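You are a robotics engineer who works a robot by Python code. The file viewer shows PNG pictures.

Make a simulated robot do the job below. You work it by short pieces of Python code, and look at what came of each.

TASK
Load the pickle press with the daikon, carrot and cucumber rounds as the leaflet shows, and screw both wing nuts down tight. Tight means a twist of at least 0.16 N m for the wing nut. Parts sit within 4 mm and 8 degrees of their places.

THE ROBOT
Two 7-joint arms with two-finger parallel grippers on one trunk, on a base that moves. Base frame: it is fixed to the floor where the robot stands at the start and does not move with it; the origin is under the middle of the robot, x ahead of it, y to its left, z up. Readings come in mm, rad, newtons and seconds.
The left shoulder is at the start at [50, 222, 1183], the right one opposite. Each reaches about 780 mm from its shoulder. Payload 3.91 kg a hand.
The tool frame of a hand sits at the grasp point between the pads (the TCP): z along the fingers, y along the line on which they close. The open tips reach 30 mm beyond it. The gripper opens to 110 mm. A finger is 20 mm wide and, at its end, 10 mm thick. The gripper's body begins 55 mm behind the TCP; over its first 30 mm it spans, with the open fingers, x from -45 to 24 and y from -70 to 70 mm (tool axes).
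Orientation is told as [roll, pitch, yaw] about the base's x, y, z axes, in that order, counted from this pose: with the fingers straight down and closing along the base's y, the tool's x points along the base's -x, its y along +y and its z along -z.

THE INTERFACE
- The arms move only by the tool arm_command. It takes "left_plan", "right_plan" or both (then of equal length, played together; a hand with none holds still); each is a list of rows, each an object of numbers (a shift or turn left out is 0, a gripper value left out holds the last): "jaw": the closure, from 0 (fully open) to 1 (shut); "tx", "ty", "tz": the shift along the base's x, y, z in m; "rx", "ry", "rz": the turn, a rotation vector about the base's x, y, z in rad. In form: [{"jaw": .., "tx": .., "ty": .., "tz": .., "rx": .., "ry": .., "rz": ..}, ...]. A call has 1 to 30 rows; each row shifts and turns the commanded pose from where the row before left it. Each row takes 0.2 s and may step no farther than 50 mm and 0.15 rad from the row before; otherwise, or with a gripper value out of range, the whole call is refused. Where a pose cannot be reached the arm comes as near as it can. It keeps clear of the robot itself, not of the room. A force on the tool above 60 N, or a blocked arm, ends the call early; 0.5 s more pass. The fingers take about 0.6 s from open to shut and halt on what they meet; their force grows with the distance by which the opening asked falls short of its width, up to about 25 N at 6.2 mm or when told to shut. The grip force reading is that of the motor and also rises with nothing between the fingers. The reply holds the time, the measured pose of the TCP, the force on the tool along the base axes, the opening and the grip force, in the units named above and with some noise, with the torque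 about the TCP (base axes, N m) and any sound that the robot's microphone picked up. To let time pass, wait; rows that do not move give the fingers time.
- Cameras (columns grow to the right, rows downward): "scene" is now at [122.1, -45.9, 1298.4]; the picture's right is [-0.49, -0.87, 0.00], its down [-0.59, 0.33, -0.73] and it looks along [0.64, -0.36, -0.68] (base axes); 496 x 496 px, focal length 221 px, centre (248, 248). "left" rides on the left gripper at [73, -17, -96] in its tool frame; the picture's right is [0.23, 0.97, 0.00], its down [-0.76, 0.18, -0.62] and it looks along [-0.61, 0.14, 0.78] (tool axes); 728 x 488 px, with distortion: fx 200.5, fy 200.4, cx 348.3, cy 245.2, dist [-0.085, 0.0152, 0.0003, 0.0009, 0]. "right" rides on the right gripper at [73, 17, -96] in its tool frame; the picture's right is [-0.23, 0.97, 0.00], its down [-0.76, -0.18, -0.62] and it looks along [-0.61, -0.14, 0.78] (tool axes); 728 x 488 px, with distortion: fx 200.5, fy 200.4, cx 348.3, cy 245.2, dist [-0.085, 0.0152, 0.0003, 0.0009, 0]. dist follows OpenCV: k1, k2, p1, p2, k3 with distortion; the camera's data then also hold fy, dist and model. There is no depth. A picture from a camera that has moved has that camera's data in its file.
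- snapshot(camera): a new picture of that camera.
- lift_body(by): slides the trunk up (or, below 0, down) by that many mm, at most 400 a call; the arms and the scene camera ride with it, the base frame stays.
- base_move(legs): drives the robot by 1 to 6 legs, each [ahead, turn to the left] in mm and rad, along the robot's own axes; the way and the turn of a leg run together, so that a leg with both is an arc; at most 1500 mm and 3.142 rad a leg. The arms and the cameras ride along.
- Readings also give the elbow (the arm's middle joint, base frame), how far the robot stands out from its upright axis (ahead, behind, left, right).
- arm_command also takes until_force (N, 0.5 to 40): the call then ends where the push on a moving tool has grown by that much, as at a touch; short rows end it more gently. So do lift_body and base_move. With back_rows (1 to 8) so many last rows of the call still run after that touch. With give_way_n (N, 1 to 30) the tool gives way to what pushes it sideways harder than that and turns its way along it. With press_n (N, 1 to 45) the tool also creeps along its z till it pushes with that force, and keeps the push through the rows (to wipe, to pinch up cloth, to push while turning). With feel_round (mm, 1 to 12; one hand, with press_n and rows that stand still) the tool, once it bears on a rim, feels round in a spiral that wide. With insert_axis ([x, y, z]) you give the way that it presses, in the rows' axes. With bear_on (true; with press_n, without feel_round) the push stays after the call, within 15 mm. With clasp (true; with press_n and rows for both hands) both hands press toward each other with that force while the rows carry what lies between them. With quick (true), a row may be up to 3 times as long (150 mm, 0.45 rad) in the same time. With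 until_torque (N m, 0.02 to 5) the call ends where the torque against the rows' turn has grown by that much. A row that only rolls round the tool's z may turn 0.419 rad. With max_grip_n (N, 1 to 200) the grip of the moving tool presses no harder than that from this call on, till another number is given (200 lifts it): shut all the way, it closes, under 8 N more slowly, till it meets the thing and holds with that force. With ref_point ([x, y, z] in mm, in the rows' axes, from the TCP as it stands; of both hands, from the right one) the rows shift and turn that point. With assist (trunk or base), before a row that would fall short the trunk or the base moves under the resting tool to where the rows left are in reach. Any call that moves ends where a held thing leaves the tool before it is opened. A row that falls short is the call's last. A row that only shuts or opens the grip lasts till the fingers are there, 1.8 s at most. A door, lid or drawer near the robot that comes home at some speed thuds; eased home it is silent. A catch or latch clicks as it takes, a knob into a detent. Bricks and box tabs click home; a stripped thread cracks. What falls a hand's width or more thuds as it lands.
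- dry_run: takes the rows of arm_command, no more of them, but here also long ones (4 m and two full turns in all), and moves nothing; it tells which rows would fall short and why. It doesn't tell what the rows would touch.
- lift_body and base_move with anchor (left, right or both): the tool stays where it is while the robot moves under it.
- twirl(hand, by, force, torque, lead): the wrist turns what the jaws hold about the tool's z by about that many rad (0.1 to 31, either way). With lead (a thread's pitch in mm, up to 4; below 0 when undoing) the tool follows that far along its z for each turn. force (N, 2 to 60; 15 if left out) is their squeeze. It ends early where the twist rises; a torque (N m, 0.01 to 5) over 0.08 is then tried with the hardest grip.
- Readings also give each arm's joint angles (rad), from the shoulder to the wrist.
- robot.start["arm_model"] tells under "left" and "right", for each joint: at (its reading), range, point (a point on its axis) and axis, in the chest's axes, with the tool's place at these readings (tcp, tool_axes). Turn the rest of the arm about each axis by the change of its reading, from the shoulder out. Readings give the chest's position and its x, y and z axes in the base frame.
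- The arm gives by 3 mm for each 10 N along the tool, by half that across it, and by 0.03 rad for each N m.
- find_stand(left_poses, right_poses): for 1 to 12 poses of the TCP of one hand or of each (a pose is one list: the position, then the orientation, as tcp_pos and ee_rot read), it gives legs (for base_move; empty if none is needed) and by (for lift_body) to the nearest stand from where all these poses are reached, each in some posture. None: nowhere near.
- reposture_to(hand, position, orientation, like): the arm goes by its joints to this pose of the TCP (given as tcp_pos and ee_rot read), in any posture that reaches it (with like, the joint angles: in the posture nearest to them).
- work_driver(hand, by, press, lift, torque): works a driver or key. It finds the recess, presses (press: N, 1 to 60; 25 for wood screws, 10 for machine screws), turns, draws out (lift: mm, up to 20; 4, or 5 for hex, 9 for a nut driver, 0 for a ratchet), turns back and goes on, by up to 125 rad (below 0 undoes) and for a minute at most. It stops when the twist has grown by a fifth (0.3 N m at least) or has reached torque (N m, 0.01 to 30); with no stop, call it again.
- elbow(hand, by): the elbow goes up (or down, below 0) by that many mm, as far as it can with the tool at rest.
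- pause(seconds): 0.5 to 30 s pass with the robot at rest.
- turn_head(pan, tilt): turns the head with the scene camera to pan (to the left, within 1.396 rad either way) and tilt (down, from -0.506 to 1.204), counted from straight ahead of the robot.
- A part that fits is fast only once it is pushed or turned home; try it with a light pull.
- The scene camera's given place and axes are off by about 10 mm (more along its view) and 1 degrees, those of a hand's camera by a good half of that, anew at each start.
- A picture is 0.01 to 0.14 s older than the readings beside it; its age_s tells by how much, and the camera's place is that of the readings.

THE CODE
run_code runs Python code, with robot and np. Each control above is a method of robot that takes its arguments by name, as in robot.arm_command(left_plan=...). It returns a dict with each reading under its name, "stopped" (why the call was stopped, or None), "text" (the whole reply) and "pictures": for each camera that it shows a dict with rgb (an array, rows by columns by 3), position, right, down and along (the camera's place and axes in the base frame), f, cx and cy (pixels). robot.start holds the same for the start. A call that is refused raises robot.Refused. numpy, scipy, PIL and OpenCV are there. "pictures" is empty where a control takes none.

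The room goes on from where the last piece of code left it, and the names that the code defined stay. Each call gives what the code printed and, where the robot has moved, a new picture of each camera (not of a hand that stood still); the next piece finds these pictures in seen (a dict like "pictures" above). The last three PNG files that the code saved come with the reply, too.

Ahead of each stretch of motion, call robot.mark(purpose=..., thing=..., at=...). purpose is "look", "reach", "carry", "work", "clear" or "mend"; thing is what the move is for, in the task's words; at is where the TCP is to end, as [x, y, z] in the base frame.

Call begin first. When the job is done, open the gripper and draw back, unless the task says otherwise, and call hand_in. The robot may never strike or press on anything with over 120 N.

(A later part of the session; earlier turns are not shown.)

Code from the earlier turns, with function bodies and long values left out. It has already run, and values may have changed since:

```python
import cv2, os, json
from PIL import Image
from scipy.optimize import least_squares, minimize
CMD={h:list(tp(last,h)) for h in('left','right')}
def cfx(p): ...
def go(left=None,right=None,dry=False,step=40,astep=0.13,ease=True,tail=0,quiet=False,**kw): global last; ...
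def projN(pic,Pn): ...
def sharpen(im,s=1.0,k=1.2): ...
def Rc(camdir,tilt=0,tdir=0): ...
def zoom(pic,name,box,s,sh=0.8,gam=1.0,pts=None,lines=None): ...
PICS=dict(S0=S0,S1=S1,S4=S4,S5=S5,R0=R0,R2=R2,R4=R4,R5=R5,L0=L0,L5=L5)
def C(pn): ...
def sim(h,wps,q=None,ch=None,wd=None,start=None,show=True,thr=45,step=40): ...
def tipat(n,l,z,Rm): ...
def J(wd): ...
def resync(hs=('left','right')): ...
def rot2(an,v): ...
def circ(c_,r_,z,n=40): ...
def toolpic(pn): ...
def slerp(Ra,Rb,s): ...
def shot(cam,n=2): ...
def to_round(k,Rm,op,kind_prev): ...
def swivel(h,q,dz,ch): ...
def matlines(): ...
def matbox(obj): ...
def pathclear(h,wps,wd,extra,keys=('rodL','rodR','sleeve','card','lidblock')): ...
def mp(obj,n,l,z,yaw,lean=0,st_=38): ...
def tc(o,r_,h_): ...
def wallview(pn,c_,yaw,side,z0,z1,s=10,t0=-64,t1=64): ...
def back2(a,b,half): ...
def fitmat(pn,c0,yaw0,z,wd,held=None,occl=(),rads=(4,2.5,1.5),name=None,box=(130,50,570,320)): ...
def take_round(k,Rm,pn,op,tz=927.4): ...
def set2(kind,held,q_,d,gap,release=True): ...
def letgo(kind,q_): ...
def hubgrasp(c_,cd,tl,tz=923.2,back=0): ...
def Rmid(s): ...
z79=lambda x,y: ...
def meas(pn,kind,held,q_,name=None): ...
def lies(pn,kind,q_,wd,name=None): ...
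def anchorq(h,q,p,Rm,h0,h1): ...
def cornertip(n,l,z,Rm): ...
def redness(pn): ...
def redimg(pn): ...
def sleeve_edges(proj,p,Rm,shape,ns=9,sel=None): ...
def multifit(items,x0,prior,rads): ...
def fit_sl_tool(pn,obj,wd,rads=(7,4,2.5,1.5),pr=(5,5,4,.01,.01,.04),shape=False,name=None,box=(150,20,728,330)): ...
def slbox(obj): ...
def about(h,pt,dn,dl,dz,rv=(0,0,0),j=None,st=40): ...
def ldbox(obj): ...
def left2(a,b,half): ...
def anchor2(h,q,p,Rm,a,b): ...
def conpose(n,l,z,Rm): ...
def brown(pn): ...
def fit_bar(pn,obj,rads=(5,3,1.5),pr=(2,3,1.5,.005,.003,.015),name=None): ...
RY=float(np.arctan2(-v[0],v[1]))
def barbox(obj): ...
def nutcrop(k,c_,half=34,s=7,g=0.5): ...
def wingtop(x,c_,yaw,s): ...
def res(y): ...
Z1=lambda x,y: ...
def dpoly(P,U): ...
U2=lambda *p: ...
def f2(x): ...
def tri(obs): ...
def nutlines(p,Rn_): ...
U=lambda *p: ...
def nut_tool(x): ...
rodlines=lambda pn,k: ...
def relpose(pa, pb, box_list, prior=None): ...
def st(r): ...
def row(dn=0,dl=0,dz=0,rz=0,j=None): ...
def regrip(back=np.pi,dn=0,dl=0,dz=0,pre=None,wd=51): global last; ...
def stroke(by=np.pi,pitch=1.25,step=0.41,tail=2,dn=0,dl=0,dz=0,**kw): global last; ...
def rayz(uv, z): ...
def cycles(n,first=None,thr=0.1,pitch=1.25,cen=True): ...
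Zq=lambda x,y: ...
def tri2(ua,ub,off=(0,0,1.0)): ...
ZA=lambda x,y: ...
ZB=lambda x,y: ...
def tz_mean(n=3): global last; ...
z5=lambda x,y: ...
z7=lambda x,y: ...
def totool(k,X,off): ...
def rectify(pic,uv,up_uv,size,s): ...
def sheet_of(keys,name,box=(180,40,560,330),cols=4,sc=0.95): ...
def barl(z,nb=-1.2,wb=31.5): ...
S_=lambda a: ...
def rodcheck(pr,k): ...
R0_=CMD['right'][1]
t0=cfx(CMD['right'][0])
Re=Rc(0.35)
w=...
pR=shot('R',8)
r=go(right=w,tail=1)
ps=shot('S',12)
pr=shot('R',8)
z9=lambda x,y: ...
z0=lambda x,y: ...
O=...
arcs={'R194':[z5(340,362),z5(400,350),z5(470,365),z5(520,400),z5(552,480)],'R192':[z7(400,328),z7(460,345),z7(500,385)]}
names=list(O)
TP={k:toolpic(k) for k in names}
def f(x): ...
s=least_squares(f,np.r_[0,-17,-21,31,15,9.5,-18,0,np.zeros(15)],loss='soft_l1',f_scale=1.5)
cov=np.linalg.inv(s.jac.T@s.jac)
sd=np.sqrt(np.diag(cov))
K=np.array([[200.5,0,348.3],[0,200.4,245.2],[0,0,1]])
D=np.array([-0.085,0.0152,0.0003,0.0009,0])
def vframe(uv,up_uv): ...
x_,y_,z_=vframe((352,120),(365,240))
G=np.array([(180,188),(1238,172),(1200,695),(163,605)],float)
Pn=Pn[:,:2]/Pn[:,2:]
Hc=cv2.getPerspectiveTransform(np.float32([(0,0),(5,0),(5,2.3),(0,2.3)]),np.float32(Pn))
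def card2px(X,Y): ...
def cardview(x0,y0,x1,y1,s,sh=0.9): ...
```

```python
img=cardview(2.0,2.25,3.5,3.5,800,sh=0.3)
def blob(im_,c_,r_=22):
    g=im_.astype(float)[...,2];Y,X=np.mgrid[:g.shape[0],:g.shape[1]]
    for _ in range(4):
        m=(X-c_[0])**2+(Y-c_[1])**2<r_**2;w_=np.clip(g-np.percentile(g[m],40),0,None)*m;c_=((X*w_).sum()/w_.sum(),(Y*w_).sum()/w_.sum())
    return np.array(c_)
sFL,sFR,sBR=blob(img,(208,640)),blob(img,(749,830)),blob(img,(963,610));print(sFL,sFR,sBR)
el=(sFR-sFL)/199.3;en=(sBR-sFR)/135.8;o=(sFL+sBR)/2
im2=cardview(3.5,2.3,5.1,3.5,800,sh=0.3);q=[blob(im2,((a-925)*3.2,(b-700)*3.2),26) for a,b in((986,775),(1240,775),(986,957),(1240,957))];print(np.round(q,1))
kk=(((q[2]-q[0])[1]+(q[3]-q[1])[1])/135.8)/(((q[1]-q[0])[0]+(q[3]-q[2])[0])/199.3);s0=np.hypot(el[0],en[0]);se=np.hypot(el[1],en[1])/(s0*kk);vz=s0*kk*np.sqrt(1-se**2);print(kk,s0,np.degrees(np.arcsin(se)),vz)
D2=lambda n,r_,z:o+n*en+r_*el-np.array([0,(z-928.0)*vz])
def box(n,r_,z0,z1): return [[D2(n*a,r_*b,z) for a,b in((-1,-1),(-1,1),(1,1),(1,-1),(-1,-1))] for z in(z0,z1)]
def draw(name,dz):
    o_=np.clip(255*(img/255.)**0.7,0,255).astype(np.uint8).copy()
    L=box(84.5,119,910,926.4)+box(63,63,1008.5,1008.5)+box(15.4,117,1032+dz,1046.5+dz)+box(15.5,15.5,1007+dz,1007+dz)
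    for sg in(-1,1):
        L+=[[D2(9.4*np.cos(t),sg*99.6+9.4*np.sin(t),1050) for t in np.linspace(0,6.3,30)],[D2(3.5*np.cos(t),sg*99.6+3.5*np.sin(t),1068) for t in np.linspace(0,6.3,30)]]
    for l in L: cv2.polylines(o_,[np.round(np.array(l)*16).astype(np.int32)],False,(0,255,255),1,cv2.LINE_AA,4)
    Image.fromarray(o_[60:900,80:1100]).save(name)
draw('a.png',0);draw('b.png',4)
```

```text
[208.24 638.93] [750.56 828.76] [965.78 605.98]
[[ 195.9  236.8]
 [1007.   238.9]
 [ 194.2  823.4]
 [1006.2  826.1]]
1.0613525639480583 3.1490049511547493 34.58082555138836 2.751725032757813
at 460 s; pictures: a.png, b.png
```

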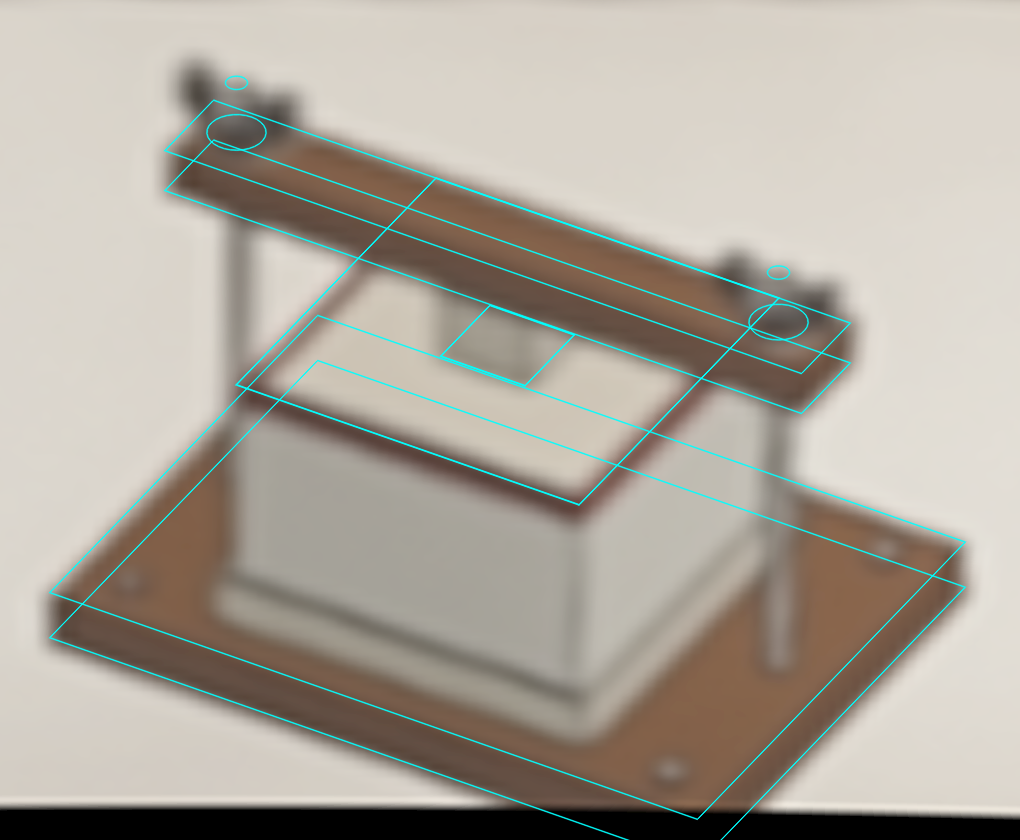

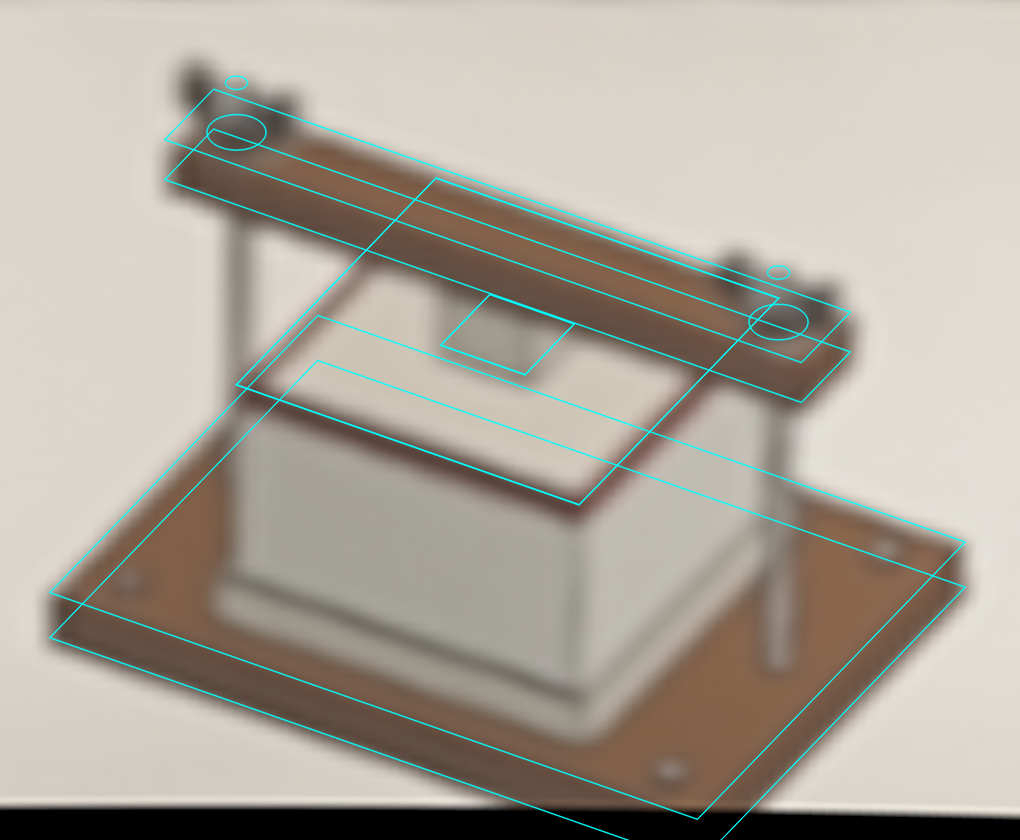

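Request:
hand_in()

```text
Handed in.
```

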